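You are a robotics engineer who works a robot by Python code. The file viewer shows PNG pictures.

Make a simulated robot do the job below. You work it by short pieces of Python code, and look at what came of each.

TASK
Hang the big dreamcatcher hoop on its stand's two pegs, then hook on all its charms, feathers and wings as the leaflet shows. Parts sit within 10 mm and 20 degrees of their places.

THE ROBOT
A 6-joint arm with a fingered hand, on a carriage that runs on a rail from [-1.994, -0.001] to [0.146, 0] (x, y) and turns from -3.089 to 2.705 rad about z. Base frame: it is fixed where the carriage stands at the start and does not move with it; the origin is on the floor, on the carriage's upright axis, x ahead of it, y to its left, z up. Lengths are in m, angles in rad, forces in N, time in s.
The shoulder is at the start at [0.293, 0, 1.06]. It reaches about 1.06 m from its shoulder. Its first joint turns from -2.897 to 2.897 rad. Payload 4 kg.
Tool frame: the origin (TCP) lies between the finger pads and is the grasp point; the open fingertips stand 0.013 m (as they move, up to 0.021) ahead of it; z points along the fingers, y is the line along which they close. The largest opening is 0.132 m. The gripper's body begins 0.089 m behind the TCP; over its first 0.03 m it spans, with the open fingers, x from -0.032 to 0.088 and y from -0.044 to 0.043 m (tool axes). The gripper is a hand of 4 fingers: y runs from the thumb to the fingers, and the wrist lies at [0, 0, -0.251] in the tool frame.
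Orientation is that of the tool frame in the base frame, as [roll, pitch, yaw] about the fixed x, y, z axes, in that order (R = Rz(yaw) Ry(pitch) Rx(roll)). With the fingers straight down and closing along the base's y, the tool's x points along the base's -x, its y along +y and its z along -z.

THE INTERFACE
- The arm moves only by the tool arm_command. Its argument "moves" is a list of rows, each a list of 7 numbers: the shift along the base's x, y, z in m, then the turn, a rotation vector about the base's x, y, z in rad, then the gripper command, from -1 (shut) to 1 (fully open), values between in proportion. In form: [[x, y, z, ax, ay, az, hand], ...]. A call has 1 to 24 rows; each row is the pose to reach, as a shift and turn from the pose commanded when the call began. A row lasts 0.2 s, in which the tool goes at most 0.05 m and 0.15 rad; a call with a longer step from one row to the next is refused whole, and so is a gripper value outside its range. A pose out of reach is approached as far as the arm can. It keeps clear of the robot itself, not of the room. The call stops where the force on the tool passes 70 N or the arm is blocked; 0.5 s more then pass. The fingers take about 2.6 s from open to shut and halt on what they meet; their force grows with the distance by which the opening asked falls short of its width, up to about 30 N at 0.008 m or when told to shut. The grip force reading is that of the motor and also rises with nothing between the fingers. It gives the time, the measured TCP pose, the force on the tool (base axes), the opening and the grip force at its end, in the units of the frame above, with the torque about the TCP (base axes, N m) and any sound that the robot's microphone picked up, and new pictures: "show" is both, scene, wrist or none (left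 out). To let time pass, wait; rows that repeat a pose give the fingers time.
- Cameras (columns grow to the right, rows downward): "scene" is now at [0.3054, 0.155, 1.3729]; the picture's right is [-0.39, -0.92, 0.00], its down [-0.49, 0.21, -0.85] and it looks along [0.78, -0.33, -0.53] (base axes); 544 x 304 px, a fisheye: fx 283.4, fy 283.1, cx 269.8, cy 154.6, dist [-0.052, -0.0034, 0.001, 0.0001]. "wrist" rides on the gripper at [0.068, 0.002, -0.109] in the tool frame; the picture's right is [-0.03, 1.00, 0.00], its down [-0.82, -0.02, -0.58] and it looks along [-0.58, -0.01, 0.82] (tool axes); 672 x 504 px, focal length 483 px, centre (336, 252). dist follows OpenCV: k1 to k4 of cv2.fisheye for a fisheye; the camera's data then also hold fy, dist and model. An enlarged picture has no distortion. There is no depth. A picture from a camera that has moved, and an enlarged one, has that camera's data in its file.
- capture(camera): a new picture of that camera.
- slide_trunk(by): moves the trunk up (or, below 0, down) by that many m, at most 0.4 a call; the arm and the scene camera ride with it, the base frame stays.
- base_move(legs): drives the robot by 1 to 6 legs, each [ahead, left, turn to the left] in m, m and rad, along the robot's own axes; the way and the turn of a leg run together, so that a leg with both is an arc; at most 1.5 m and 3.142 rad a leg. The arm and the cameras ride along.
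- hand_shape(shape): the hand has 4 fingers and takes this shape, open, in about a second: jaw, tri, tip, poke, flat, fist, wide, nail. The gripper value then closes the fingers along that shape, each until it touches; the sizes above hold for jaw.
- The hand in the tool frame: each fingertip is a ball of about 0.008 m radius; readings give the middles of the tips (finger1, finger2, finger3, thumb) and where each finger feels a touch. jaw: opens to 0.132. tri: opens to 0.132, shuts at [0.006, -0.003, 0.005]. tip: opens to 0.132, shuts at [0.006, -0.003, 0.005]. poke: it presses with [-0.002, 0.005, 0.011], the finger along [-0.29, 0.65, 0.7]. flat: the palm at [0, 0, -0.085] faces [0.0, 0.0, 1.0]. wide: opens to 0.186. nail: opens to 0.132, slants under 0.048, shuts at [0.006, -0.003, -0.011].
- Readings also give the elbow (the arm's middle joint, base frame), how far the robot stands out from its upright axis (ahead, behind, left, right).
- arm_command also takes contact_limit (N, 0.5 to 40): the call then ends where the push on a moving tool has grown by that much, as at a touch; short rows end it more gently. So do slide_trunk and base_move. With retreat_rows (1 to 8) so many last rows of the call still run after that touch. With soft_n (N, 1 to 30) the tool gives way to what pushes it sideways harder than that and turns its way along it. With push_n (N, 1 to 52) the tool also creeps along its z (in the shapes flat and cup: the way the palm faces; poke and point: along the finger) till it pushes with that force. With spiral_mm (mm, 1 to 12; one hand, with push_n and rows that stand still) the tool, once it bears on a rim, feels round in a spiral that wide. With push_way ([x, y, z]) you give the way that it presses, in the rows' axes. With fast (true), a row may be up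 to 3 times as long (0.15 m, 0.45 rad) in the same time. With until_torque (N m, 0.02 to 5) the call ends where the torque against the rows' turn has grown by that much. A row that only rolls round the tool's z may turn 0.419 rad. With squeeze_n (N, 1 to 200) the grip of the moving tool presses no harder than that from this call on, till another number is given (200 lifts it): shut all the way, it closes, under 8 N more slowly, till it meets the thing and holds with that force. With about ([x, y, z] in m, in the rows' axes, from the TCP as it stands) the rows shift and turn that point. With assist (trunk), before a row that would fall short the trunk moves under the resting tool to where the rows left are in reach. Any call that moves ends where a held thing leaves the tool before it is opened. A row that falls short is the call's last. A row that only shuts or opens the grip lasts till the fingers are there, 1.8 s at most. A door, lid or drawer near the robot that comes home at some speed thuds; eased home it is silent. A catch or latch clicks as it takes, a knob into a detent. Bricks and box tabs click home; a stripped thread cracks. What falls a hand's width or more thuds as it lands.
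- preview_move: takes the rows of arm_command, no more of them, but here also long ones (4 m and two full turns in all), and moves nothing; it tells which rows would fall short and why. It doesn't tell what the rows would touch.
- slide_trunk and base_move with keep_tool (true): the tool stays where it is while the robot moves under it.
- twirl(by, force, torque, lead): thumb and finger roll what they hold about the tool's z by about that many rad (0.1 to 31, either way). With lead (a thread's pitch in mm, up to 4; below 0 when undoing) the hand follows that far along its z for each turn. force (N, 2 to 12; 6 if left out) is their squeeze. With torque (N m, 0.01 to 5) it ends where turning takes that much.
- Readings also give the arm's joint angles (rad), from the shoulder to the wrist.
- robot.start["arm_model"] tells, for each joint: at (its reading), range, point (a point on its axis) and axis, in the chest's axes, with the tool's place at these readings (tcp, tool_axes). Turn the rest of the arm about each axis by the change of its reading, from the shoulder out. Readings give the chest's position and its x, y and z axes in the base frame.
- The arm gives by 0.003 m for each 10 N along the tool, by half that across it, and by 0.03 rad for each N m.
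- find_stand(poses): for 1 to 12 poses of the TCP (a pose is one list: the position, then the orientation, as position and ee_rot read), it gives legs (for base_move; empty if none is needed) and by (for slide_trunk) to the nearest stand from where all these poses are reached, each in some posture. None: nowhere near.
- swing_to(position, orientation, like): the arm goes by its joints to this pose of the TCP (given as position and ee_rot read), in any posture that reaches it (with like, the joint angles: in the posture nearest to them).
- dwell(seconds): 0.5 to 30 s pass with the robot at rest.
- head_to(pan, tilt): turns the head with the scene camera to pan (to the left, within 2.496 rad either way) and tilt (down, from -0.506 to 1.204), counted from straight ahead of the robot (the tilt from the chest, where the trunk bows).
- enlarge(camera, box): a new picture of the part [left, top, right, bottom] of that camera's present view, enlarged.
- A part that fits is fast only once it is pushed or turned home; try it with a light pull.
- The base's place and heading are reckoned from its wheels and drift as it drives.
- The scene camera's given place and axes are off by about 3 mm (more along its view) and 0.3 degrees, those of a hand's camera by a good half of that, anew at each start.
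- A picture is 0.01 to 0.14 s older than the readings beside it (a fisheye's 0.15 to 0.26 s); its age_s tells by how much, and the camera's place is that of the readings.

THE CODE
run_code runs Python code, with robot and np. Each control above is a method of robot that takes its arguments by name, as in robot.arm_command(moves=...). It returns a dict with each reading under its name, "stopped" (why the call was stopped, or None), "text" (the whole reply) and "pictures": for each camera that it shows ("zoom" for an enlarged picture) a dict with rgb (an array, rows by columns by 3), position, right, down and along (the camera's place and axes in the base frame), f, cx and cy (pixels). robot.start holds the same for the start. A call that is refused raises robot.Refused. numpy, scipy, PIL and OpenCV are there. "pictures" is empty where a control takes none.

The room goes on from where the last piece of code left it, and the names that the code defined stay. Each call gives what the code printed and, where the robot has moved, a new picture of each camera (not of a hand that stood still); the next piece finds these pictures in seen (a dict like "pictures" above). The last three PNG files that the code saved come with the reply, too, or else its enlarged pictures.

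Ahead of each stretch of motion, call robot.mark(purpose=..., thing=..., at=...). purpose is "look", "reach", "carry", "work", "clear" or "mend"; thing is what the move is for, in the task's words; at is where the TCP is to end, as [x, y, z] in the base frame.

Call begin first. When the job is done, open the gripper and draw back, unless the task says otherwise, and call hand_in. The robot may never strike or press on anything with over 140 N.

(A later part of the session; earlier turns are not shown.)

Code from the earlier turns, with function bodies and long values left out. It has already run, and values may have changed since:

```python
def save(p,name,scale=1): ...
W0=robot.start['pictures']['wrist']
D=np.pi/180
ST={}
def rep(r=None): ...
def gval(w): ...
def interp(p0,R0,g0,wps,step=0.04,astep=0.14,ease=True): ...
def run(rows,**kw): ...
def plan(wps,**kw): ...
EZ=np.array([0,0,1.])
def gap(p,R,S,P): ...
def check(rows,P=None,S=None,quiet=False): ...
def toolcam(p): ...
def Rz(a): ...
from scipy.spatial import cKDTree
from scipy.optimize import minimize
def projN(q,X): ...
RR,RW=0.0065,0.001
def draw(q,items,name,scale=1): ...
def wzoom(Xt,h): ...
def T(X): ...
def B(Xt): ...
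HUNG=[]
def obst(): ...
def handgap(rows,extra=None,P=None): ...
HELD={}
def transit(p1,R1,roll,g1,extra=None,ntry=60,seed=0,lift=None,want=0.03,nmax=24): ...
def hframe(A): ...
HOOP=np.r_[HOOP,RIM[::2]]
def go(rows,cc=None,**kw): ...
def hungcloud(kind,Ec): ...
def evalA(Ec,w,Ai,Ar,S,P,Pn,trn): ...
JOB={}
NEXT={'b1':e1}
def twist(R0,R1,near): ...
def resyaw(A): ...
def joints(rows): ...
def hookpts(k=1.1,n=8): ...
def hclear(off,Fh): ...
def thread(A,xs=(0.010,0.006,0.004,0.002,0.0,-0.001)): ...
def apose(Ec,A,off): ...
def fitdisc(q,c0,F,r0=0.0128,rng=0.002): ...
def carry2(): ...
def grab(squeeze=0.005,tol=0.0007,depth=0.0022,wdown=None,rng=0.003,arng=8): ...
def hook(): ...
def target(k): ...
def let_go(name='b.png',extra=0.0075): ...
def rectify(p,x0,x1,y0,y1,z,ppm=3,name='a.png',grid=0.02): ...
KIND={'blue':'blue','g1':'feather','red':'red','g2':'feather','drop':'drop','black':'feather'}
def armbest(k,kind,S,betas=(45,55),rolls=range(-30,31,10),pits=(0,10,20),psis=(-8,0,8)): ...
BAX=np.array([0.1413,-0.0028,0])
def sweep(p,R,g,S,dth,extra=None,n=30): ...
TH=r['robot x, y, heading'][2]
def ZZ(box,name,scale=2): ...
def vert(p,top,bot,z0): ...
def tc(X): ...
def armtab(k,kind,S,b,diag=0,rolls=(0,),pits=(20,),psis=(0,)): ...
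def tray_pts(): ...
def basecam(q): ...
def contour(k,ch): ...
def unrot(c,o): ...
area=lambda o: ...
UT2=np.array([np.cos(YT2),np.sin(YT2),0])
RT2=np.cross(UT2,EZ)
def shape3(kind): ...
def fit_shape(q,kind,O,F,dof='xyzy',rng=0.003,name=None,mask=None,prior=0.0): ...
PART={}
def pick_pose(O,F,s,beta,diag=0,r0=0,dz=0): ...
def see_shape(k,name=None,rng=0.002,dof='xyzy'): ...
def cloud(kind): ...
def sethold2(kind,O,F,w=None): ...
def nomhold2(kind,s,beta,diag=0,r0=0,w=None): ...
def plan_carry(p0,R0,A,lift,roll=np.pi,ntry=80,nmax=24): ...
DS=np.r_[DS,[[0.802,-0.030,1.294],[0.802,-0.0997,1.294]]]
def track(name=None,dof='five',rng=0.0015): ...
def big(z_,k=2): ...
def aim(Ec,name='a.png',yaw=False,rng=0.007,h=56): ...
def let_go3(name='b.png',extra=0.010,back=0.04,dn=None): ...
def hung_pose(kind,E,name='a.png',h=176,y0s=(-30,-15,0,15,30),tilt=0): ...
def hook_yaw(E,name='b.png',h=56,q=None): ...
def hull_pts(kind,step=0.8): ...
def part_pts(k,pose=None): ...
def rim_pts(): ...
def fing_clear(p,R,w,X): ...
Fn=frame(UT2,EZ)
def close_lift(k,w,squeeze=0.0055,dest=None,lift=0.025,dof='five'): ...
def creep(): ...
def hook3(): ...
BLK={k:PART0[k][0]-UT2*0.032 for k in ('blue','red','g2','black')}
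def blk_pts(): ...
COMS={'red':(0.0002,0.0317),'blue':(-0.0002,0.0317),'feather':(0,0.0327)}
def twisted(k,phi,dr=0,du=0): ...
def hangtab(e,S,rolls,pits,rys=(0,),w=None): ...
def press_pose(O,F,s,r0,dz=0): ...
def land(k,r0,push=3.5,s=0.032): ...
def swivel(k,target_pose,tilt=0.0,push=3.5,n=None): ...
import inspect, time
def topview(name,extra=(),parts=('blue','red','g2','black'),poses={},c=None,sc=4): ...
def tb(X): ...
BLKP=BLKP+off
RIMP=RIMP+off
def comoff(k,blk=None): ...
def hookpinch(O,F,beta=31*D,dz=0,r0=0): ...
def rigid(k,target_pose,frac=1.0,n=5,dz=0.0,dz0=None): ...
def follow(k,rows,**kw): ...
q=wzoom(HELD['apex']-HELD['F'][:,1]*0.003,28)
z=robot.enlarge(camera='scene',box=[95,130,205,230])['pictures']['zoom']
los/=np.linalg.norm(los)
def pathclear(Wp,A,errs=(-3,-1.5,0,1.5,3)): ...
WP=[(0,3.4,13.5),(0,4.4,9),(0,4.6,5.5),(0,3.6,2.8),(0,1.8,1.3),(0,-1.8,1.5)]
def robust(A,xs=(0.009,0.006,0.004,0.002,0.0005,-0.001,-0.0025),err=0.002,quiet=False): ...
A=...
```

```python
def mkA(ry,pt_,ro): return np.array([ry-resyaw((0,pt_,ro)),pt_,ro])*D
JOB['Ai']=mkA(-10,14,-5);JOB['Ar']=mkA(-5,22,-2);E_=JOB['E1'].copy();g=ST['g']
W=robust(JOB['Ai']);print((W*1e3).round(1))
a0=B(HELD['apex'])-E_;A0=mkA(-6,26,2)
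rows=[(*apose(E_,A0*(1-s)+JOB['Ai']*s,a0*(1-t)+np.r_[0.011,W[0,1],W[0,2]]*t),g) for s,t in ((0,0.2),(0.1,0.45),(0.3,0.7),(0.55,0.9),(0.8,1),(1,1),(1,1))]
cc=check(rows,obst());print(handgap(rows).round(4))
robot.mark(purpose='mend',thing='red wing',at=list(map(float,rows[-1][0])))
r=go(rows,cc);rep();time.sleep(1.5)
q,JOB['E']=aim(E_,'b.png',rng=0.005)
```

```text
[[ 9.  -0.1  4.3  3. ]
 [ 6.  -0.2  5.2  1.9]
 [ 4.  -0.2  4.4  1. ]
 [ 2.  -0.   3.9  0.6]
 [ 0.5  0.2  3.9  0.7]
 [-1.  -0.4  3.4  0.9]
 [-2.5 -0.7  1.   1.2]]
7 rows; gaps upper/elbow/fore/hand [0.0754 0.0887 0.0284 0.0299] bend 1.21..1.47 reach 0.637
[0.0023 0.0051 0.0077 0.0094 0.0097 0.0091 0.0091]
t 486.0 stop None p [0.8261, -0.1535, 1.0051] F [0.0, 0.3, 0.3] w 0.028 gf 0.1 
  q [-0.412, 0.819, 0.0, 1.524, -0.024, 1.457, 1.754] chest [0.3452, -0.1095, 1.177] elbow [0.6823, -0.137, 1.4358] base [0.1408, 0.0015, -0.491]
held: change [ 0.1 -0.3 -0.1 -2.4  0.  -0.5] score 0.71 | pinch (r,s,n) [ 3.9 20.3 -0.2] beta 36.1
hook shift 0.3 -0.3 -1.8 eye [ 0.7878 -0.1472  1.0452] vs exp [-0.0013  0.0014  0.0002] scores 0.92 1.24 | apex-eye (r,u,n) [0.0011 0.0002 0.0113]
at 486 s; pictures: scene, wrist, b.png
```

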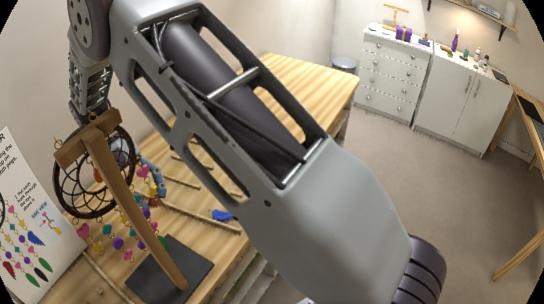

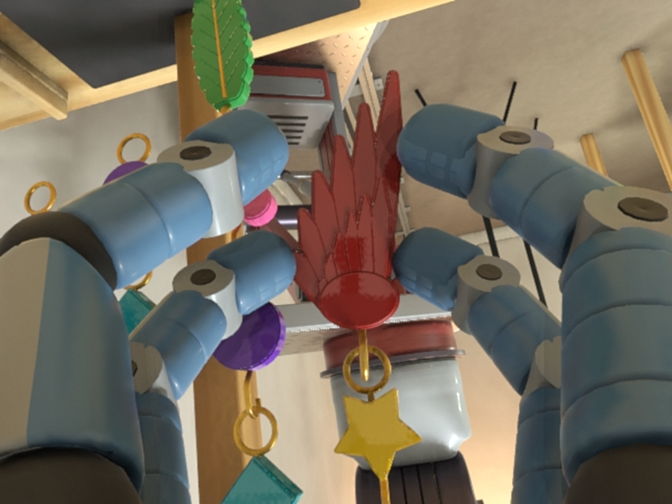

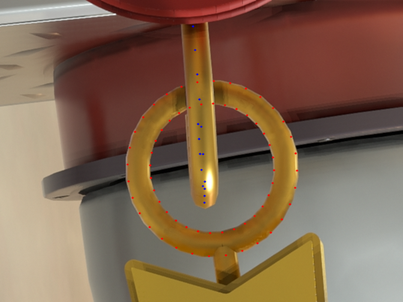

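```python
def near(x=0.0065,up=0.0003):
    A=JOB['Ai'];g=ST['g'];E_=JOB['E'];W=robust(A,xs=(0.004,0.002,0.0005,-0.001));JOB['W']=W
    rr=plan([(*apose(E_,A,[x,W[1,1],W[1,2]+up]),g,0.003)]);run(rr+rr[-1:]*2);q,JOB['E']=aim(E_,'b.png',rng=0.003);print('apex-eye xyz',(B(HELD['apex'])-JOB['E'])*1e3,'want z %.1f'%(W[1,2]*1e3+up*1e3))
def through(up=0.0003):
    assert JOB['s'][0]>0.65 and JOB['s'][1]>0.8,'unsure aim'
    A=JOB['Ai'];g=ST['g'];E_=JOB['E1']=JOB['E'];W=JOB['W'][:,:3].copy();W[0,2]=W[1,2];W[:,1]=W[1,1];W[:,2]+=up;deep=-0.003-0.004*np.sin(A[1])
    rr=[(*apose(E_,A,w_),g) for w_ in list(W)+[np.r_[deep*0.7,W[-1,1],W[-1,2]-0.0004],np.r_[deep,W[-1,1],W[-1,2]-0.001]]];rr.append(rr[-1]);rr+=interp(*rr[-1],[(*apose(E_,A,[deep+0.0008,0,-0.002]),g,0.003)]);rr.append(rr[-1])
    r=run(rr);q,JOB['E']=aim(E_,'c.png',rng=0.003);save(wzoom(HELD['apex']-HELD['F'][:,1]*0.003,28),'a.png');return abs(JOB['E'][0]-E_[0])<0.003
robot.mark(purpose='carry',thing='red wing',at=list(map(float,apose(JOB['E'],JOB['Ar'],[-0.002,0,-0.004])[0])))
near()
```

```text
held: change [0.2 0.2 0.8 0.2 0.  0.3] score 0.70 | pinch (r,s,n) [ 3.7 20.6 -0.9] beta 36.3
hook shift 0.3 0.3 0.9 eye [ 0.7881 -0.1477  1.0453] vs exp [ 0.0002 -0.0005  0.0001] scores 0.92 1.19 | apex-eye (r,u,n) [0.0013 0.0029 0.0078]
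apex-eye xyz [7.0515 0.3882 4.5443] want z 4.2
at 487 s; pictures: scene, wrist, b.png
```

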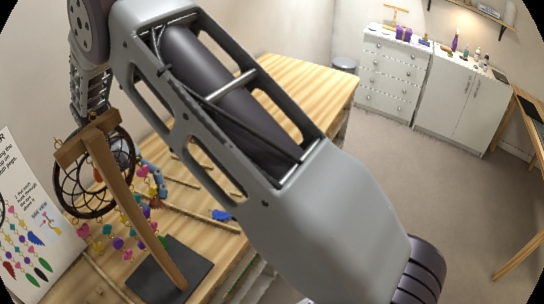

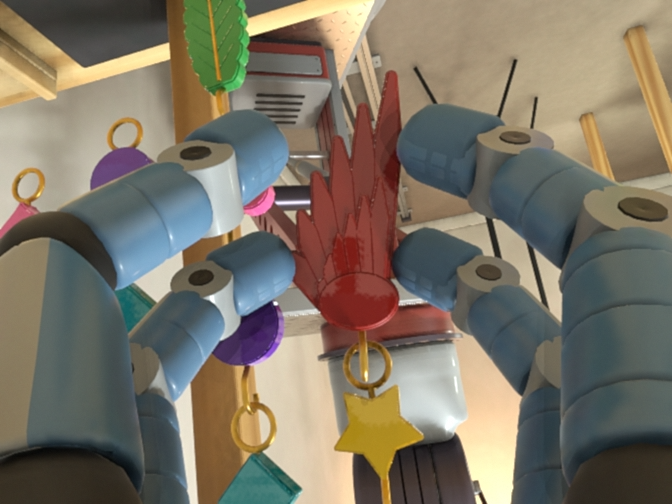

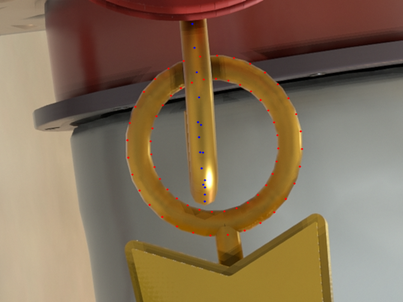

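```python
ok=through(0.0001);print(ok);rep()
```

```text
held: change [-0.  -0.1 -0.2  0.2  0.   0. ] score 0.69 | pinch (r,s,n) [ 3.7 20.5 -0.7] beta 36.5
hook shift 0.3 -0.1 -0.1 eye [ 0.7862 -0.1481  1.0437] vs exp [-0.0019 -0.0004 -0.0017] scores 0.89 1.21 | apex-eye (r,u,n) [ 0.0001 -0.0001 -0.0014]
True
t 489.2 stop None p [0.8104, -0.1515, 0.9988] F [0.5, -0.6, 1.6] w 0.0281 gf 0.0 
  q [-0.412, 0.826, 0.0, 1.55, -0.021, 1.466, 1.749] chest [0.3453, -0.1095, 1.177] elbow [0.6852, -0.1373, 1.4329] base [0.1408, 0.0015, -0.491]
at 489 s; pictures: scene, wrist, c.png, a.png
```

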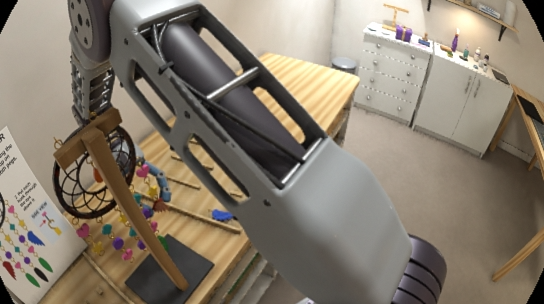

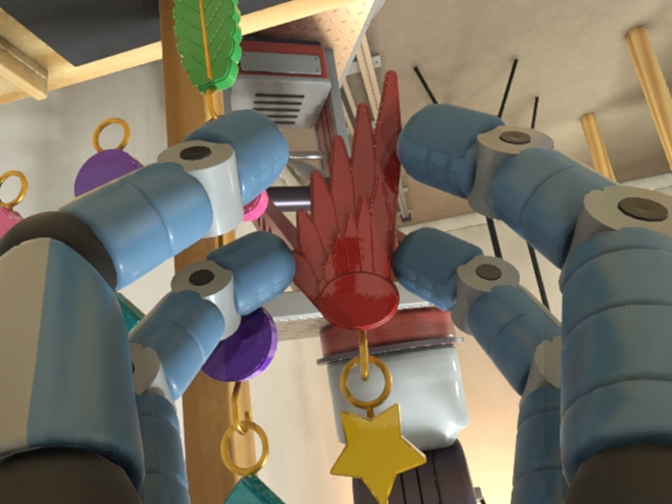

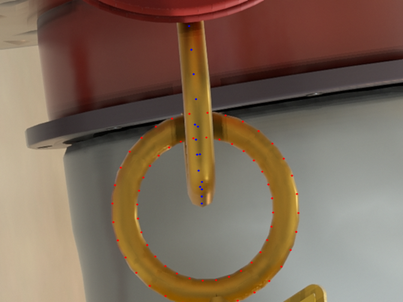

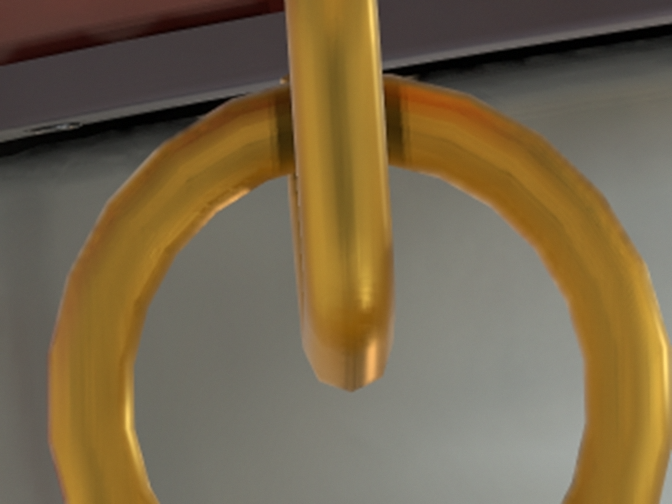

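```python
JOB['Ar']=mkA(-4,21,-3)
ok=let_go3('b.png',extra=0.009,back=0.04);print(ok)
if ok: hook_yaw(JOB['E'],'a.png')
```

```text
held: change [-0.2  0.3 -1.2  5.9  0.  -0.4] score 0.75 | pinch (r,s,n) [ 3.9 20.7  0.1] beta 42.4
hook shift 0.2 0.3 2.9 eye [ 0.7874 -0.1483  1.0446] vs exp [ 0.0013 -0.0001  0.0009] scores 0.62 1.23 | apex-eye (r,u,n) [ 0.0001 -0.0036 -0.0014]
apex-eye xyz [-0.0005 -0.0001 -0.0039]
t 493.7 stop None p [0.8563, -0.1508, 0.9973] F [0.2, 0.3, -0.8] w 0.0421 gf 0.1 
  q [-0.435, 0.833, 0.0, 1.475, -0.052, 1.401, 1.672] chest [0.3452, -0.1095, 1.177] elbow [0.6857, -0.1285, 1.4328] base [0.1408, 0.0015, -0.491]
head pan, tilt: [-0.55, 0.75]
True
hook yaw -3 roll 0.4 shift -0.7 0.1 score 0.95 (view -3)
at 494 s; pictures: scene, wrist, c.png, b.png, a.png
```

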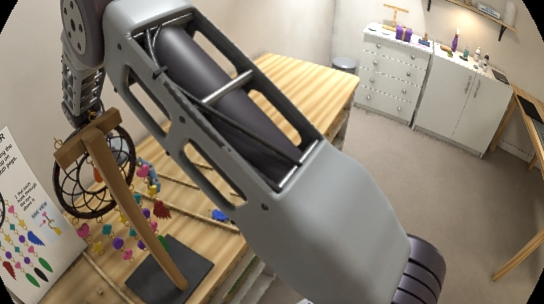

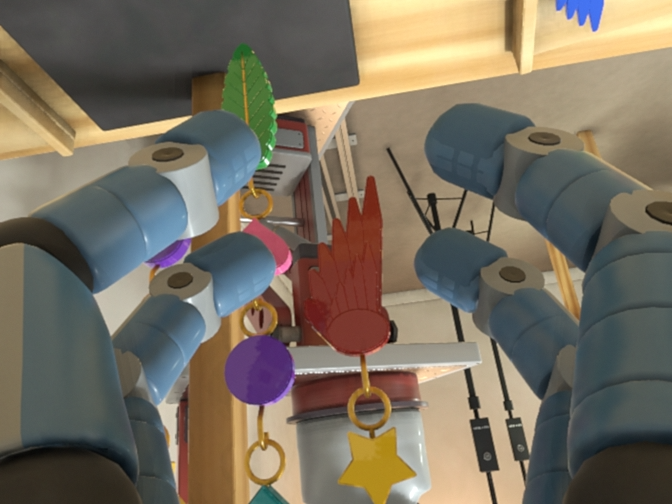

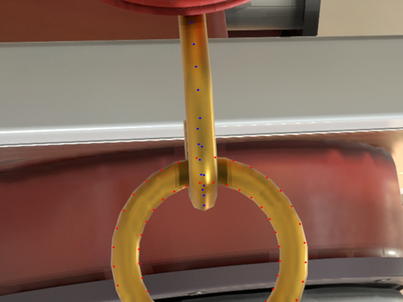

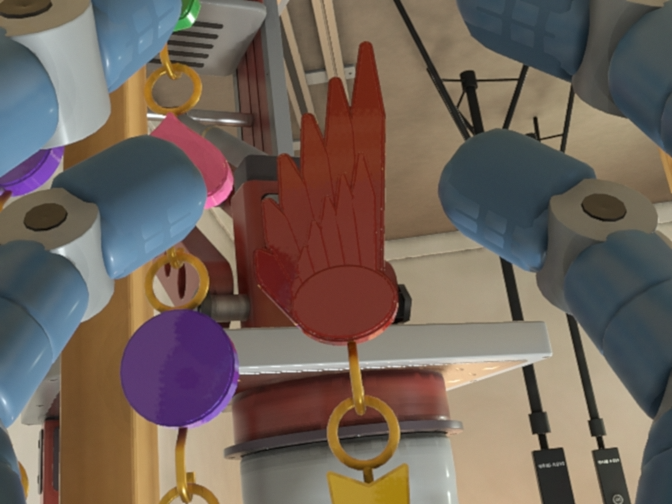

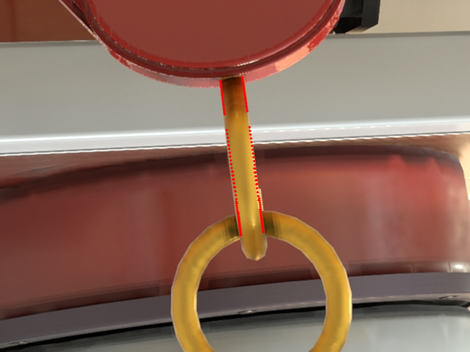

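```python
print(BAX,NEXT)
S0=ST['S'].copy();TH0=TH
def chest(th): return BAX+Rz(th-TH0)@(S0-BAX)
nomhold2('blue',0.021,36*D,-3*D,-0.0037,0.033)
for th in (0.15,0.3):
    print('theta',th,chest(th));hangtab('b5',chest(th),rolls=(-5,0,5,10),pits=(10,15,20),rys=(0,5,10))
```

```text
[ 0.1413 -0.0028  0.    ] {'b1': array([ 0.792 , -0.15  ,  1.0443]), 'b4': array([ 0.792 , -0.023 ,  0.9538]), 'b3': array([ 0.792 , -0.0669,  0.9435]), 'b2': array([ 0.792 , -0.1113,  0.9546]), 'b5': array([0.792 , 0.0163, 1.0429]), 'in': array([ 0.792 , -0.0655,  1.219 ])}
theta 0.15 [0.3685 0.0336 1.177 ]
b5 arm/fingers/body mm; rows roll, cols pitch (10, 15, 20) res yaw (0, 5, 10)
   -5  35/-5.7/ 6  44/-3.8/ 7  53/-2.4/ 7 |  36/-4.4/ 7  44/-2.7/ 7  52/-0.5/ 7 |  36/-3.3/ 7  44/-0.8/ 7  46/ 1.6/ 7
    0  30/-5.1/ 7  38/-2.6/ 7  47/ 0.1/ 7 |  31/-3.0/ 7  39/-0.3/ 7  47/ 2.0/ 7 |  30/-0.6/ 7  38/ 1.6/ 7  46/ 3.6/ 7
    5  25/-2.0/ 7  33/-0.2/ 7  42/ 1.9/ 7 |  26/-0.9/ 7  33/ 1.4/ 7  41/ 3.7/ 7 |  25/ 0.7/ 7  32/ 3.2/ 7  40/ 5.8/ 7
   10  21/-0.1/ 7  28/ 2.6/ 7  37/ 4.5/ 7 |  21/ 1.9/ 7  28/ 3.9/ 7  36/ 5.9/ 7 |  21/ 3.0/ 7  27/ 5.2/ 7  34/ 7.6/ 7
theta 0.3 [0.3605 0.0672 1.177 ]
b5 arm/fingers/body mm; rows roll, cols pitch (10, 15, 20) res yaw (0, 5, 10)
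   -5  37/-5.7/ 6  47/-3.8/ 7  56/-2.4/ 7 |  38/-4.4/ 7  47/-2.7/ 7  52/-0.5/ 7 |  38/-3.3/ 7  46/-0.8/ 7  46/ 1.6/ 7
    0  31/-5.1/ 7  41/-2.6/ 7  51/ 0.1/ 7 |  32/-3.0/ 7  41/-0.3/ 7  50/ 2.0/ 7 |  32/-0.6/ 7  40/ 1.6/ 7  47/ 3.6/ 7
    5  26/-2.0/ 7  35/-0.2/ 7  45/ 1.9/ 7 |  26/-0.9/ 7  35/ 1.4/ 7  44/ 3.7/ 7 |  26/ 0.7/ 7  34/ 3.2/ 7  42/ 5.8/ 7
   10  20/-0.1/ 7  29/ 2.6/ 7  39/ 4.5/ 7 |  21/ 1.9/ 7  29/ 3.9/ 7  38/ 5.9/ 7 |  20/ 3.0/ 7  28/ 5.2/ 7  36/ 7.6/ 7
at 494 s; pictures: none, as the robot has not moved
```

```python
HUNG_keep=list(HUNG)
HUNG.append(hungcloud('blue',NEXT['b5']))
for b,dg in ((45,0),(52,0),(45,12),(52,12)):
    nomhold2('feather',0.0235,b*D,dg*D,0,0.0248)
    print('beta',b,'diag',dg);hangtab('b4',chest(0.15),rolls=(-25,-15,-5),pits=(4,10,16),rys=(4,10))
HUNG[:]=HUNG_keep
```

```text
beta 45 diag 0
b4 arm/fingers/body mm; rows roll, cols pitch (4, 10, 16) res yaw (4, 10)
  -25   8/ 0.6/ 7  20/ 3.8/ 7 |  28/ 2.8/ 7  36/ 6.3/ 7 |  31/ 5.2/ 7  28/ 8.7/ 7
  -15  10/ 4.5/ 7  14/ 8.0/ 7 |  18/ 6.5/ 7  29/ 9.9/ 7 |  22/ 8.4/ 7  26/11.9/ 7
   -5  -0/ 8.5/ 7  12/10.5/ 7 |   4/10.2/ 7  14/10.4/ 7 |   5/11.7/ 7  14/10.3/ 7
beta 52 diag 0
b4 arm/fingers/body mm; rows roll, cols pitch (4, 10, 16) res yaw (4, 10)
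  -25  33/ 0.0/ 7  31/ 3.2/ 7 |  26/ 2.2/ 7  22/ 5.7/ 7 |  17/ 3.7/ 7  13/ 7.3/ 7
  -15  20/ 3.3/ 7  29/ 6.7/ 7 |  20/ 5.2/ 7  24/ 8.6/ 7 |  13/ 6.5/ 7  16/ 8.8/ 7
   -5   5/ 6.6/ 7  15/ 6.6/ 7 |   3/ 8.1/ 7  12/ 6.4/ 7 |  -2/ 9.4/ 7   7/ 6.1/ 7
beta 45 diag 12
b4 arm/fingers/body mm; rows roll, cols pitch (4, 10, 16) res yaw (4, 10)
  -25  16/ 0.7/ 7  31/ 3.6/ 7 |  29/ 2.5/ 7  38/ 5.5/ 7 |  34/ 4.2/ 7  30/ 7.3/ 7
  -15  12/ 4.7/ 7  25/ 7.3/ 7 |  26/ 6.0/ 7  36/ 8.9/ 7 |  33/ 6.4/ 7  29/ 9.7/ 7
   -5   8/ 8.0/ 7  17/10.5/ 7 |  24/ 9.1/ 7  34/11.9/ 7 |  26/ 9.8/ 7  30/12.8/ 7
beta 52 diag 12
b4 arm/fingers/body mm; rows roll, cols pitch (4, 10, 16) res yaw (4, 10)
  -25  34/ 0.2/ 7  31/ 3.1/ 7 |  29/ 1.6/ 7  24/ 5.0/ 7 |  20/ 2.2/ 7  16/ 5.5/ 7
  -15  32/ 3.6/ 7  32/ 6.7/ 7 |  27/ 4.1/ 7  23/ 7.2/ 7 |  19/ 4.4/ 7  15/ 7.7/ 7
   -5  27/ 6.7/ 7  31/ 9.1/ 7 |  24/ 7.5/ 7  23/ 8.4/ 7 |  18/ 7.3/ 7  15/ 7.9/ 7
at 494 s; pictures: none, as the robot has not moved
```

```python
for th,sg in ((0.15,1),(-0.491,-1),(0.3,1)):
  for b,dg in ((45,0),(52,0),(50,15)):
    nomhold2('feather',0.0235,b*D,sg*dg*D,0,0.0248)
    print('theta',th,'beta',b,'diag',sg*dg);hangtab('b3',chest(th),rolls=tuple(sg*np.array((-40,-30,-20))),pits=(2,8,14),rys=tuple(sg*np.array((6,14))))
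```

```text
theta 0.15 beta 45 diag 0
b3 arm/fingers/body mm; rows roll, cols pitch (2, 8, 14) res yaw (np.int64(6), np.int64(14))
  -40   0/-4.7/ 1  10/-2.3/ 2 |   6/-3.7/ 1  23/ 0.2/ 5 |  23/-1.5/ 4  26/ 2.9/ 7
  -30   0/-6.2/ 1   7/-3.6/ 1 |   9/-4.8/ 1  21/-0.7/ 5 |  13/-2.0/ 5  19/ 2.4/ 7
  -20  -8/-8.5/ 2   2/-4.9/ 2 |  -4/-5.6/ 3  11/-1.4/ 6 |   1/-2.1/ 6  13/ 2.1/ 7
theta 0.15 beta 52 diag 0
b3 arm/fingers/body mm; rows roll, cols pitch (2, 8, 14) res yaw (np.int64(6), np.int64(14))
  -40  10/-4.8/ 1  27/-2.3/ 2 |  23/-3.7/ 1  20/ 0.2/ 5 |  18/-1.5/ 4  11/ 2.9/ 7
  -30  13/-6.2/ 1  22/-3.6/ 1 |  15/-4.8/ 1  17/-0.7/ 5 |   9/-2.0/ 5  10/ 2.4/ 7
  -20  -2/-8.5/ 2  12/-4.9/ 2 |   3/-5.6/ 3  10/-1.4/ 6 |  -0/-2.1/ 6   2/ 2.1/ 7
theta 0.15 beta 50 diag 15
b3 arm/fingers/body mm; rows roll, cols pitch (2, 8, 14) res yaw (np.int64(6), np.int64(14))
  -40  16/-8.5/ 1  31/-4.2/ 2 |  23/-6.2/ 1  25/-1.4/ 5 |  27/-3.5/ 4  20/ 1.2/ 7
  -30   8/-7.9/ 1  27/-4.5/ 1 |  20/-6.0/ 1  25/-1.7/ 5 |  26/-3.2/ 5  19/ 1.2/ 7
  -20   5/-8.2/ 2  22/-4.5/ 2 |  22/-5.7/ 3  25/-1.5/ 6 |  19/-2.7/ 6  17/ 1.5/ 7
theta -0.491 beta 45 diag 0
b3 arm/fingers/body mm; rows roll, cols pitch (2, 8, 14) res yaw (np.int64(-6), np.int64(-14))
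   40 -17/ 4.3/ 7   0/ 6.1/ 8 |  -5/ 5.6/ 8   7/ 7.6/ 7 |   6/ 6.9/ 7  15/ 9.3/ 8
   30 -22/ 5.2/ 7  -6/ 2.4/ 8 |  -9/ 6.8/ 8   4/ 3.4/ 8 |  -1/ 8.5/ 7   7/ 4.7/ 7
   20 -26/ 0.0/ 7 -13/-3.7/ 7 | -20/ 2.5/ 7  -5/-1.6/ 7 | -13/ 5.2/ 7   1/ 1.0/ 7
theta -0.491 beta 52 diag 0
b3 arm/fingers/body mm; rows roll, cols pitch (2, 8, 14) res yaw (np.int64(-6), np.int64(-14))
   40  -1/ 2.9/ 7  10/ 2.8/ 8 |   9/ 4.2/ 8  16/ 4.2/ 7 |   8/ 5.5/ 7  12/ 6.0/ 8
   30  -6/ 3.5/ 7   6/-0.6/ 8 |   2/ 4.8/ 8   6/ 1.6/ 8 |  -1/ 6.4/ 7   1/ 2.7/ 7
   20 -18/-1.9/ 7  -2/-5.4/ 7 | -11/ 0.6/ 7  -1/-3.4/ 7 | -12/ 3.1/ 7  -7/-1.0/ 7
theta -0.491 beta 50 diag -15
b3 arm/fingers/body mm; rows roll, cols pitch (2, 8, 14) res yaw (np.int64(-6), np.int64(-14))
   40   0/ 3.1/ 7  12/ 6.7/ 8 |   0/ 4.1/ 8  17/ 7.9/ 7 |  14/ 4.8/ 7  17/ 9.2/ 8
   30  -0/ 5.3/ 7   3/ 1.2/ 8 |   3/ 6.5/ 8  18/ 4.0/ 8 |  16/ 7.2/ 7  18/ 6.8/ 7
   20  -6/-0.3/ 7   3/-3.7/ 7 |   3/ 2.8/ 7  14/-1.3/ 7 |   7/ 5.9/ 7  11/ 1.9/ 7
theta 0.3 beta 45 diag 0
b3 arm/fingers/body mm; rows roll, cols pitch (2, 8, 14) res yaw (np.int64(6), np.int64(14))
  -40   4/-4.7/ 1  21/-2.3/ 2 |  15/-3.7/ 1  31/ 0.2/ 5 |  23/-1.5/ 4  26/ 2.9/ 7
  -30   0/-6.2/ 1  12/-3.6/ 1 |  14/-4.8/ 1  23/-0.7/ 5 |  15/-2.0/ 5  19/ 2.4/ 7
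  -20  -2/-8.5/ 2   9/-4.9/ 2 |  -0/-5.6/ 3  15/-1.4/ 6 |   4/-2.1/ 6  12/ 2.1/ 7
theta 0.3 beta 52 diag 0
b3 arm/fingers/body mm; rows roll, cols pitch (2, 8, 14) res yaw (np.int64(6), np.int64(14))
  -40  19/-4.8/ 1  28/-2.3/ 2 |  23/-3.7/ 1  20/ 0.2/ 5 |  18/-1.5/ 4  11/ 2.9/ 7
  -30  17/-6.2/ 1  22/-3.6/ 1 |  15/-4.8/ 1  18/-0.7/ 5 |   9/-2.0/ 5  11/ 2.4/ 7
  -20   2/-8.5/ 2  15/-4.9/ 2 |   7/-5.6/ 3  10/-1.4/ 6 |   1/-2.1/ 6   2/ 2.1/ 7
theta 0.3 beta 50 diag 15
b3 arm/fingers/body mm; rows roll, cols pitch (2, 8, 14) res yaw (np.int64(6), np.int64(14))
  -40  28/-8.5/ 1  31/-4.2/ 2 |  33/-6.2/ 1  25/-1.4/ 5 |  27/-3.5/ 4  20/ 1.2/ 7
  -30  20/-7.9/ 1  31/-4.5/ 1 |  29/-6.0/ 1  25/-1.7/ 5 |  26/-3.2/ 5  19/ 1.2/ 7
  -20  12/-8.2/ 2  31/-4.5/ 2 |  23/-5.7/ 3  25/-1.5/ 6 |  19/-2.7/ 6  17/ 1.5/ 7
at 494 s; pictures: none, as the robot has not moved
```

```python
def mkeval(e,extra=()):
    target(e);Ec=JOB['Ec'].copy();P=np.concatenate([obst()]+list(extra));Pn=P[np.linalg.norm(P-Ec,axis=1)<0.2];trn=cKDTree(Pn);Pa=P[(P[:,0]<1.2)&(P[:,1]<0.385)];Pa=Pa[(Pa[:,2]>1.24)|(np.arange(len(Pa))%3==0)]
    def ev(s,b,dg,ry,pt_,ro,S):
        nomhold2('feather',s*1e-3,b*D,dg*D,0,0.0248);A=mkA(ry,pt_,ro);return evalA(Ec,0.0248,A,A,S,Pa,Pn,trn)
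    return ev
ev=mkeval('b3');t0=time.time();print(ev(23.5,50,15,10,14,-35,chest(0.3)),time.time()-t0)
def search(ev,x0,lo,hi,th,n=250,seed=0,dz=0):
    rs=np.random.RandomState(seed);lo,hi=np.array(lo,float),np.array(hi,float);S=chest(th)+EZ*dz
    def sc(x):
        v=ev(*x,S)
        if v is None: return -99,v
        return min(v[0]*1e3,32)+4*min(v[1]*1e3,2.5)+min(v[2]*1e3,4)-0.15*max(0,abs(x[4])-12)-0.04*abs(x[5])-0.1*abs(x[2])-0.3*abs(x[3]),v
    x=np.array(x0,float);b=sc(x)
    for i in range(n):
        y=np.clip(x+rs.randn(6)*(hi-lo)*0.15*(1-0.8*i/n)*(rs.rand(6)<0.6),lo,hi);c=sc(y)
        if c[0]>b[0]: x,b=y,c
    print('th',th,'dz',dz,'s,beta,diag,ry,pitch,roll',x.round(1),'gaps',(np.array(b[1][:3])*1e3).round(1),'bend %.2f'%b[1][3]);return x
for th in (0.15,0.35,0.55):
    search(ev,(23.5,45,10,10,16,-35),(17,30,-5,0,5,-50),(30,58,15,10,22,0),th,n=150)
search(ev,(23.5,48,-10,-10,14,35),(17,30,-15,-10,5,0),(30,58,5,0,22,50),-0.491,n=150)
```

```text
(np.float64(0.023692915705643275), np.float64(-0.0011206676381724655), np.float64(0.00594857099342925), np.float64(1.1577212445509326)) 0.01015615463256836
th 0.15 dz 0 s,beta,diag,ry,pitch,roll [ 24.5  40.    5.5   9.1  20.4 -46.7] gaps [31.7  2.5  7.1] bend 1.21
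th 0.35 dz 0 s,beta,diag,ry,pitch,roll [ 29.4  42.2   3.5   8.9  17.6 -48.3] gaps [32.1  2.5  6.7] bend 1.22
th 0.55 dz 0 s,beta,diag,ry,pitch,roll [ 29.9  41.4   2.5   9.8  15.9 -49.7] gaps [32.   2.6  6.3] bend 1.27
th -0.491 dz 0 s,beta,diag,ry,pitch,roll [ 18.7  49.4 -13.9  -8.7  13.2  36. ] gaps [24.   5.9  7.5] bend 1.29
at 494 s; pictures: none, as the robot has not moved
```

```python
def search(ev,x0,lo,hi,th,n=250,seed=0,dz=0,want=24,wr=0.3):
    rs=np.random.RandomState(seed);lo,hi=np.array(lo,float),np.array(hi,float);S=chest(th)+EZ*dz
    def sc(x):
        v=ev(*x,S)
        if v is None: return -99,v
        return min(v[0]*1e3,want)+3*min(v[1]*1e3,2.0)+min(v[2]*1e3,4)-0.25*max(0,abs(x[4])-14)-wr*abs(x[5])-0.1*abs(x[2])-0.3*abs(x[3]),v
    x=np.array(x0,float);b=sc(x)
    for i in range(n):
        y=np.clip(x+rs.randn(6)*(hi-lo)*0.15*(1-0.8*i/n)*(rs.rand(6)<0.6),lo,hi);c=sc(y)
        if c[0]>b[0]: x,b=y,c
    print('th',th,'dz',dz,'s,beta,diag,ry,pitch,roll',x.round(1),'gaps',(np.array(b[1][:3])*1e3).round(1),'bend %.2f'%b[1][3],'score %.1f'%b[0]);return x
for th,dz in ((0.15,0),(0.35,0),(0.55,0),(0.35,0.1),(0.35,-0.1),(0.35,-0.2)):
    search(ev,(23.5,45,15,10,16,-25),(20,30,-5,0,5,-50),(32,58,18,10,24,0),th,n=300,dz=dz)
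for th,dz in ((-0.491,0),(-0.7,0),(-0.9,0),(-0.491,0.1),(-0.491,-0.1),(-0.7,-0.1)):
    search(ev,(23.5,48,-15,-10,14,25),(20,30,-18,-10,5,0),(32,58,5,0,24,50),th,n=300,dz=dz)
```

```text
th 0.15 dz 0 s,beta,diag,ry,pitch,roll [ 23.8  38.6  17.4   9.9  19.6 -18.5] gaps [24.   2.1  6.9] bend 1.18 score 22.3
th 0.35 dz 0 s,beta,diag,ry,pitch,roll [ 27.3  38.2  17.3  10.   17.5 -18.6] gaps [24.2  2.   7. ] bend 1.23 score 22.8
th 0.55 dz 0 s,beta,diag,ry,pitch,roll [ 28.2  40.2  17.7  10.   17.9 -22.2] gaps [24.1  2.   6.9] bend 1.22 score 21.6
th 0.35 dz 0.1 s,beta,diag,ry,pitch,roll [22.8 42.7 11.4  8.6 17.3 -8.1] gaps [24.4  2.   7.2] bend 1.01 score 27.0
th 0.35 dz -0.1 s,beta,diag,ry,pitch,roll [ 31.4  50.1  15.   10.   13.8 -37.3] gaps [24.3  2.   5.8] bend 1.27 score 18.3
th 0.35 dz -0.2 s,beta,diag,ry,pitch,roll [ 27.9  47.4  18.   10.   18.6 -37.5] gaps [24.   2.1  7.2] bend 1.39 score 16.8
th -0.491 dz 0 s,beta,diag,ry,pitch,roll [ 20.   52.  -18.   -9.6   9.8  28.6] gaps [23.1  4.9  7.4] bend 1.27 score 19.8
th -0.7 dz 0 s,beta,diag,ry,pitch,roll [ 21.   51.3 -18.   -7.8  12.2  32.3] gaps [23.6  6.5  7.5] bend 1.30 score 19.8
th -0.9 dz 0 s,beta,diag,ry,pitch,roll [ 21.4  51.2 -18.   -9.2  10.7  31.6] gaps [24.2  7.4  7.5] bend 1.35 score 20.0
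th -0.491 dz 0.1 s,beta,diag,ry,pitch,roll [ 21.8  50.9 -18.   -5.4  13.1  12.5] gaps [24.   2.8  7.4] bend 1.04 score 26.8
th -0.491 dz -0.1 s,beta,diag,ry,pitch,roll [ 21.   48.9 -18.   -9.9  13.9  50. ] gaps [23.1  3.5  7.5] bend 1.54 score 13.3
th -0.7 dz -0.1 s,beta,diag,ry,pitch,roll [ 20.   50.  -18.   -9.6  11.7  39.2] gaps [24.   5.5  7.5] bend 1.47 score 17.6
at 494 s; pictures: none, as the robot has not moved
```

```python
for dgm in (0,8,12):
    search(ev,(23.5,48,-dgm,-8,14,15),(21,30,-dgm,-8,5,0),(32,56,1,0,20,50),-0.491,n=400,dz=0.13,want=28)
for th in (0.0,0.15): search(ev,(23.5,45,8,8,16,-10),(21,30,-1,0,5,-50),(32,56,10,8,20,0),th,n=400,dz=0.13,want=28)
ev4=mkeval('b4',[hungcloud('blue',NEXT['b5']),hungcloud('feather',NEXT['b3'])])
for th in (-0.15,0.0,0.15): search(ev4,(23.5,45,0,5,12,-10),(21,30,-1,0,5,-50),(32,56,8,8,20,5),th,n=300,dz=0.13,want=30)
nomhold2('blue',0.021,36*D,-3*D,-0.0037,0.033)
for th in (-0.15,0.0,0.15): print(th);hangtab('b5',chest(th)+EZ*0.13,rolls=(5,10),pits=(10,15),rys=(5,10))
```

```text
th -0.491 dz 0.13 s,beta,diag,ry,pitch,roll [21.  49.3  0.  -8.  10.9 32.5] gaps [27.6  5.3  7.6] bend 1.09 score 25.5
th -0.491 dz 0.13 s,beta,diag,ry,pitch,roll [21.  47.9 -8.  -7.9 13.2 23.9] gaps [27.9  4.5  7.2] bend 1.07 score 27.6
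th -0.491 dz 0.13 s,beta,diag,ry,pitch,roll [ 21.   48.7 -12.   -7.7  12.   19.9] gaps [28.1  3.4  7.3] bend 1.08 score 28.5
th 0.0 dz 0.13 s,beta,diag,ry,pitch,roll [21.3 41.2 10.   7.8 18.  -6.6] gaps [28.   2.2  7.1] bend 0.98 score 31.7
th 0.15 dz 0.13 s,beta,diag,ry,pitch,roll [22.5 41.4 10.   7.3 18.3 -7.4] gaps [28.   2.1  7.1] bend 0.97 score 31.5
th -0.15 dz 0.13 s,beta,diag,ry,pitch,roll [21.  42.7  1.4  3.9 13.8 -1.6] gaps [30.   3.9  6.9] bend 1.06 score 38.2
th 0.0 dz 0.13 s,beta,diag,ry,pitch,roll [21.1 42.9  0.8  0.6 13.5 -0.2] gaps [30.1  3.2  7. ] bend 1.05 score 39.7
th 0.15 dz 0.13 s,beta,diag,ry,pitch,roll [21.  44.3  1.5  1.  12.4 -1.1] gaps [30.   2.6  7. ] bend 1.05 score 39.2
-0.15
b5 arm/fingers/body mm; rows roll, cols pitch (10, 15) res yaw (5, 10)
    5  56/-0.2/ 7  56/ 1.9/ 7 |  53/ 1.4/ 7  53/ 3.7/ 7
   10  56/ 2.6/ 7  57/ 4.5/ 7 |  53/ 3.9/ 7  53/ 5.9/ 7
0.0
b5 arm/fingers/body mm; rows roll, cols pitch (10, 15) res yaw (5, 10)
    5  56/-0.2/ 7  56/ 1.9/ 7 |  53/ 1.4/ 7  53/ 3.7/ 7
   10  57/ 2.6/ 7  57/ 4.5/ 7 |  53/ 3.9/ 7  53/ 5.9/ 7
0.15
b5 arm/fingers/body mm; rows roll, cols pitch (10, 15) res yaw (5, 10)
    5  56/-0.2/ 7  56/ 1.9/ 7 |  53/ 1.4/ 7  53/ 3.7/ 7
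   10  57/ 2.6/ 7  57/ 4.5/ 7 |  53/ 3.9/ 7  53/ 5.9/ 7
at 494 s; pictures: none, as the robot has not moved
```

```python
for th in (-0.491,-0.3,-0.15):
    search(ev,(23.5,45,8,8,16,-10),(21,30,-1,0,5,-50),(32,56,10,8,18,0),th,n=300,dz=0.13,want=28)
    search(ev4,(23.5,45,0,5,12,-10),(21,30,-1,0,5,-50),(32,56,8,8,20,5),th,n=300,dz=0.13,want=30)
nomhold2('blue',0.021,36*D,-3*D,-0.0037,0.033)
for th in (-0.491,): print(th);hangtab('b5',chest(th)+EZ*0.13,rolls=(5,10),pits=(10,15),rys=(5,10))
print(DS[DS[:,2]>1.25].min(0),DS[DS[:,2]>1.25].max(0),HOOP.min(0),HOOP.max(0))
```

```text
th -0.491 dz 0.13 s,beta,diag,ry,pitch,roll [22.3 43.   1.2  2.2 16.6  0. ] gaps [19.   2.1  7. ] bend 1.04 score 27.6
th -0.491 dz 0.13 s,beta,diag,ry,pitch,roll [ 23.5  44.3   1.7   8.   16.6 -27. ] gaps [30.   2.2  6.6] bend 1.15 score 28.7
th -0.3 dz 0.13 s,beta,diag,ry,pitch,roll [ 30.4  45.9  10.    6.9  18.  -31.1] gaps [27.9  2.3  6.9] bend 1.08 score 24.5
th -0.3 dz 0.13 s,beta,diag,ry,pitch,roll [ 21.   43.4   1.1   6.5  15.3 -11.3] gaps [30.1  2.3  6.7] bend 1.05 score 34.2
th -0.15 dz 0.13 s,beta,diag,ry,pitch,roll [ 27.   45.   10.    7.9  18.  -15.5] gaps [28.   2.   7.1] bend 0.94 score 29.0
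th -0.15 dz 0.13 s,beta,diag,ry,pitch,roll [21.  42.7  1.4  3.9 13.8 -1.6] gaps [30.   3.9  6.9] bend 1.06 score 38.2
-0.491
b5 arm/fingers/body mm; rows roll, cols pitch (10, 15) res yaw (5, 10)
    5  38/-0.2/ 7  39/ 1.9/ 7 |  41/ 1.4/ 7  44/ 3.7/ 7
   10  37/ 2.6/ 7  37/ 4.5/ 7 |  40/ 3.9/ 7  42/ 5.9/ 7
[ 0.703  -0.121   1.2622] [ 0.802 -0.009  1.299] [ 0.784  -0.1528  1.0909] [0.796  0.0255 1.275 ]
at 494 s; pictures: none, as the robot has not moved
```

```python
Xg=part_pts('g2');trR=cKDTree(RIMP)
print(np.unique(RIMP[:,2]).round(4),np.unique(((RIMP-BLK['black'])@RT2).round(4))[-12:])
print('phi dr du s diag beta | rim, blocks, g2 at open 31 | part-rim')
for phi,dr,du,s,dg,b in ((30,-2,0,22.5,0,42),(38,-2,0,22.5,0,42),(38,-2,0,22.5,10,42),(38,-2.5,0,21,10,42),(35,-2.5,0,21,10,42),(40,-2.5,0,21,10,42),(38,-2.5,0,19,10,42),(38,-2.5,-8,21,10,42),(38,-2.5,8,21,10,42)):
    O,F=twisted('black',phi,dr*1e-3,du*1e-3);p,R=pick_pose(O,F,s*1e-3,b*D,dg*D,0,0.0005)
    print(phi,dr,du,s,dg,b,'|',*[round(float(fing_clear(p,R,0.031,X).min()),1) for X in (RIMP,BLKP,Xg)],'| %.1f'%(trR.query(part_pts('black',(O,F)))[0].min()*1e3),'gap',gap(p,R,ST['S'],obst()).round(3))
O,F=PART['black'];print(O);p,R=hookpinch(O,F);print([round(float(fing_clear(p,R,w,RIMP).min()),1) for w in (0.010,0.014)],gap(p,R,ST['S'],obst()).round(3),gap(p,R,ST['S']+EZ*0.13,obst()).round(3))
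```

```text
[0.8232 0.8235] [-0.255  -0.251  -0.249  -0.247   0.0246  0.0266  0.0286  0.0326]
phi dr du s diag beta | rim, blocks, g2 at open 31 | part-rim
30 -2 0 22.5 0 42 | 2.0 0.2 21.1 | 5.8 gap [0.116 0.106 0.121 0.226 1.084 0.669]
38 -2 0 22.5 0 42 | 5.5 -2.2 21.0 | 1.9 gap [0.112 0.102 0.116 0.204 0.993 0.647]
38 -2 0 22.5 10 42 | 2.5 -0.5 20.0 | 1.9 gap [0.117 0.107 0.122 0.23  1.105 0.672]
38 -2.5 0 21 10 42 | 3.7 -1.7 18.9 | 2.4 gap [0.116 0.106 0.121 0.229 1.106 0.672]
35 -2.5 0 21 10 42 | 2.5 -0.9 19.3 | 3.8 gap [0.118 0.108 0.123 0.238 1.141 0.68 ]
40 -2.5 0 21 10 42 | 4.6 -2.3 18.8 | 1.5 gap [0.114 0.105 0.119 0.224 1.083 0.667]
38 -2.5 0 19 10 42 | 4.8 -2.7 18.0 | 2.4 gap [0.115 0.105 0.12  0.229 1.108 0.673]
38 -2.5 -8 21 10 42 | 3.7 -1.8 19.0 | 2.4 gap [0.118 0.109 0.123 0.227 1.09  0.666]
38 -2.5 8 21 10 42 | 3.7 -0.3 19.4 | 2.4 gap [0.113 0.104 0.118 0.232 1.122 0.678]
[ 0.8296 -0.5098  0.8228]
[0.2, -1.3] [0.146 0.14  0.157 0.252 1.263 0.727] [0.146 0.143 0.163 0.252 1.214 0.76 ]
at 494 s; pictures: none, as the robot has not moved
```

```python
def twisted(k,phi,dr=0,du=0,blk=None):
    F=Rz(phi*D)@Fn;c=BLK[blk or k]+RT2*dr+UT2*du;c[2]=0.8228;r_,s_=COMS[KIND[k]];return c-F[:,0]*r_+F[:,1]*s_,F
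def margins(k,pose,s,dg,b,wo,wc,others,r0=0):
    O,F=pose;p,R=pick_pose(O,F,s*1e-3,b*D,dg*D,r0,0.0005);X=np.concatenate([part_pts(o) for o in others]) if others else RIMP
    nr=lambda P:P[np.linalg.norm(P-O,axis=1)<0.11]
    return np.array([fing_clear(p,R,wo,RIMP).min(),min(fing_clear(p,R,w,BLKP).min() for w in (wo,wc)),fing_clear(p,R,wo,X).min(),trR.query(part_pts(k,(O,F)))[0].min()*1e3,cKDTree(X).query(part_pts(k,(O,F)))[0].min()*1e3])
for dg in (0,10):
    res=[]
    for phi in range(26,42,3):
        for du in (0,6,10,14):
            for s in (21,23.5,26):
                m=margins('black',twisted('black',phi,-0.0025,du*1e-3),s,dg,42,0.031,0.022,['g2']);res.append((m.min(),phi,du,s,m.round(1)))
    res.sort(key=lambda v:-v[0]);print('diag',dg,res[:2])
for phi,dr in ((0,2),(0,3),(-10,2),(-15,1),(-15,2),(-20,1)):
    print('drop block',phi,dr,margins('black',twisted('black',phi,dr*1e-3,0,'drop'),22.5,10,42,0.031,0.022,['g2']).round(1))
```

```text
diag 0 [(np.float64(2.4485707107725405), 35, 14, 26, array([ 2.7,  2.4, 22.4,  3.8, 54.1])), (np.float64(2.4267969499052326), 38, 14, 26, array([ 4. ,  2.7, 22.4,  2.4, 52.9]))]
diag 10 [(np.float64(1.3352197218763628), 32, 14, 21, array([ 1.3,  1.5, 21.6,  5.3, 55.3])), (np.float64(1.0624373151845892), 41, 14, 26, array([ 2.1,  1.2, 21.8,  1.1, 51.7]))]
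drop block 0 2 [21.5  3.2 -0.6 54.4 20.5]
drop block 0 3 [20.6  2.6  0.3 53.4 21.5]
drop block -10 2 [19.5  2.5  4.4 52.9 20.5]
drop block -15 1 [19.7  2.9  6.2 52.4 18.8]
drop block -15 2 [18.9  2.3  7.1 51.4 19.8]
drop block -20 1 [19.4  2.9  8.9 50.7 17.9]
at 494 s; pictures: none, as the robot has not moved
```

```python
O,F=PART['black'];ph,Rh=hookpinch(O,F);p1=ph+[0,0,0.028]
rows,cc,hh=transit(p1,Rh,twist(ST['cR'],Rh,-np.pi),gval(0.020),lift=[[0.07,-0.05,-0.02],[0.02,0.06,0.07]],ntry=50,nmax=26)
print(np.array([r_[0] for r_ in rows[::4]]).round(3).tolist(),hh.round(3));print(joints(rows)[[0,len(rows)//2,-1]].round(2))
```

```text
24 rows; arm gaps [0.0556 0.0554 0.0304 0.0786] bend 1.27..1.40 reach 0.723 hand gap mid 0.027 ends 0.031 0.050 via [[0.02, -0.1, -0.05], [-0.01, 0.07, 0.02]]
[[0.855, -0.154, 0.999], [0.858, -0.192, 0.982], [0.854, -0.269, 0.952], [0.84, -0.366, 0.916], [0.827, -0.451, 0.886], [0.825, -0.499, 0.87]] [0.031 0.03  0.03  0.027 0.031 0.039 0.05  0.059 0.075 0.098 0.113 0.106 0.098 0.088 0.08  0.073 0.066 0.061 0.057 0.054 0.051 0.05  0.05  0.05 ]
[[-0.43  0.83  0.    1.47 -0.06  1.4   1.52  0.  ]
 [-0.12  1.    0.    1.36 -0.26  1.28 -0.4   0.  ]
 [ 0.07  1.19  0.    1.11 -0.37  1.29 -2.12  0.  ]]
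at 494 s; pictures: none, as the robot has not moved
```

```python
HELD['name']='black feather';robot.mark(purpose='reach',thing='black feather',at=list(map(float,ph)))
r=go(rows,cc);r=run(rows[-1:]);rep();print(r['fingertips'])
q,s=see_shape('black','a.png',0.004);comoff('black')
top=BLKP;o2=wzoom(T(BLK['drop']),100);draw(o2,[(projN(o2,tb(top))[0],(255,0,0))],'b.png')
o3=wzoom(T(PART['black'][0]+RT2*0.015),120);draw(o3,[(projN(o3,tb(RIMP))[0],(255,0,0))],'c.png')
```

```text
t 499.2 stop None p [0.8269, -0.5127, 0.8655] F [0.1, -0.5, -0.2] w 0.0201 gf 0.0 
  q [0.068, 1.189, 0.0, 1.108, -0.374, 1.281, -2.121] chest [0.3452, -0.1095, 1.177] elbow [0.6922, -0.3276, 1.3004] base [0.1408, 0.0015, -0.491]
[[0.0176, 0.018, 0.0047], [-0.0175, 0.0194, 0.0047], [-0.0184, -0.0185, 0.0049], [0.0184, -0.0178, 0.0052]]
black at [ 0.8288 -0.5104  0.8225] change (r,u,n,.,.,yaw) [ 0.6 -0.9 -0.3  0.   0.   0.3] score 0.78 | pinch in part (r,s,n) [-0.4 -9.9 29.3]
black COM off block r 0.7 u -2.5 z 0.8225, twist -0.4
at 499 s; pictures: scene, wrist, a.png, b.png, c.png
```

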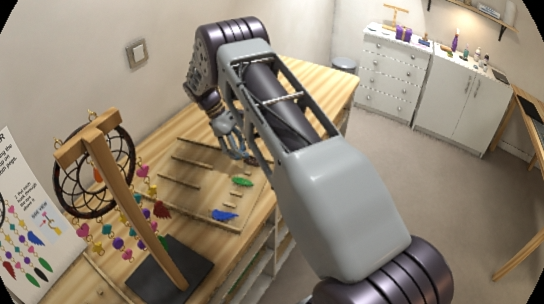

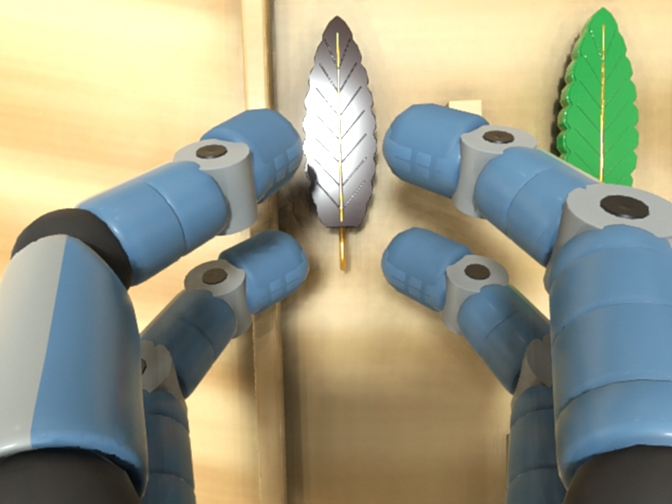

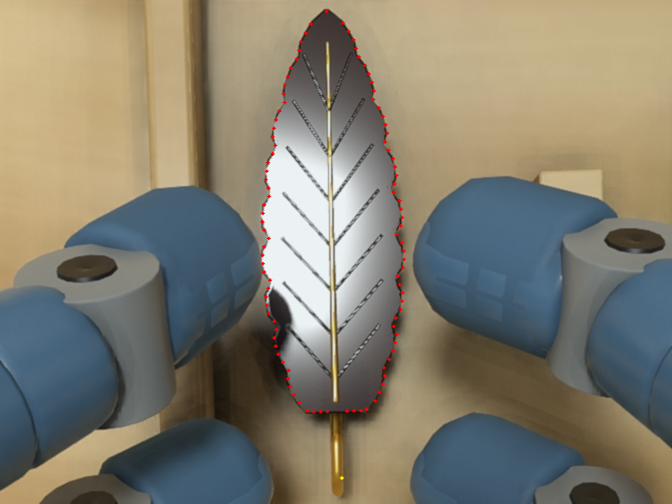

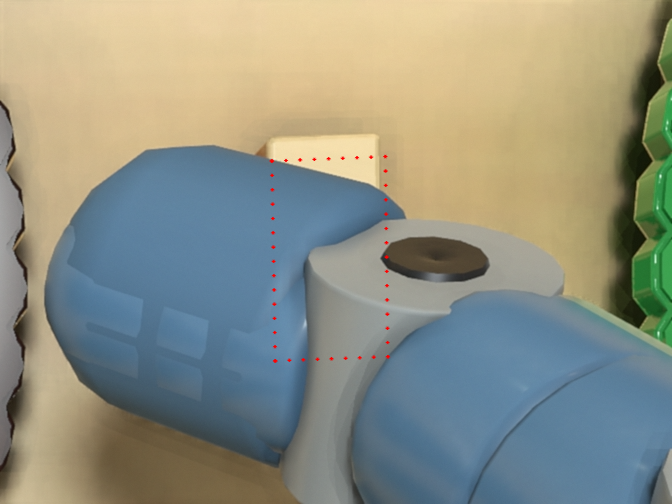

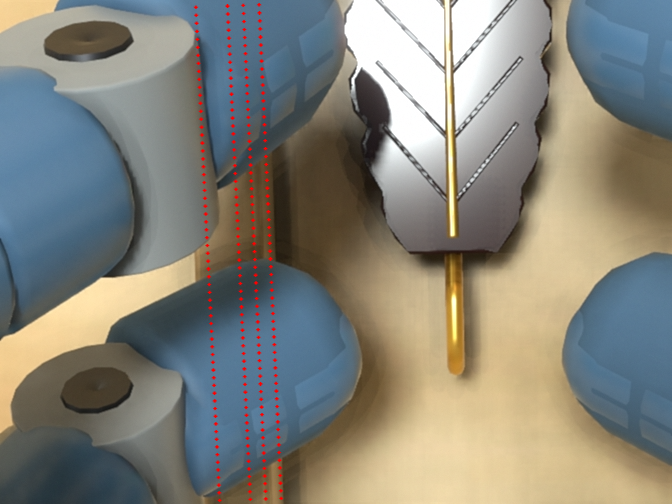

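```python
def unproj(q,uv,z):
    d=q['along']+q['right']*(uv[0]-q['cx'])/q['f']+q['down']*(uv[1]-q['cy'])/q['f'];c=B(q['position']);d=ST['cR']@d;return c+d*(z-c[2])/d[2]
o3=toolcam(robot.enlarge(camera='wrist',box=[200,290,340,395])['pictures']['zoom']);draw(o3,[(projN(o3,tb(RIMP))[0],(255,0,0))],'a.png')
o4=toolcam(robot.enlarge(camera='wrist',box=[200,10,340,115])['pictures']['zoom']);draw(o4,[(projN(o4,tb(RIMP))[0],(255,0,0))],'b.png')
```

```text
at 499 s; pictures: a.png, b.png
```

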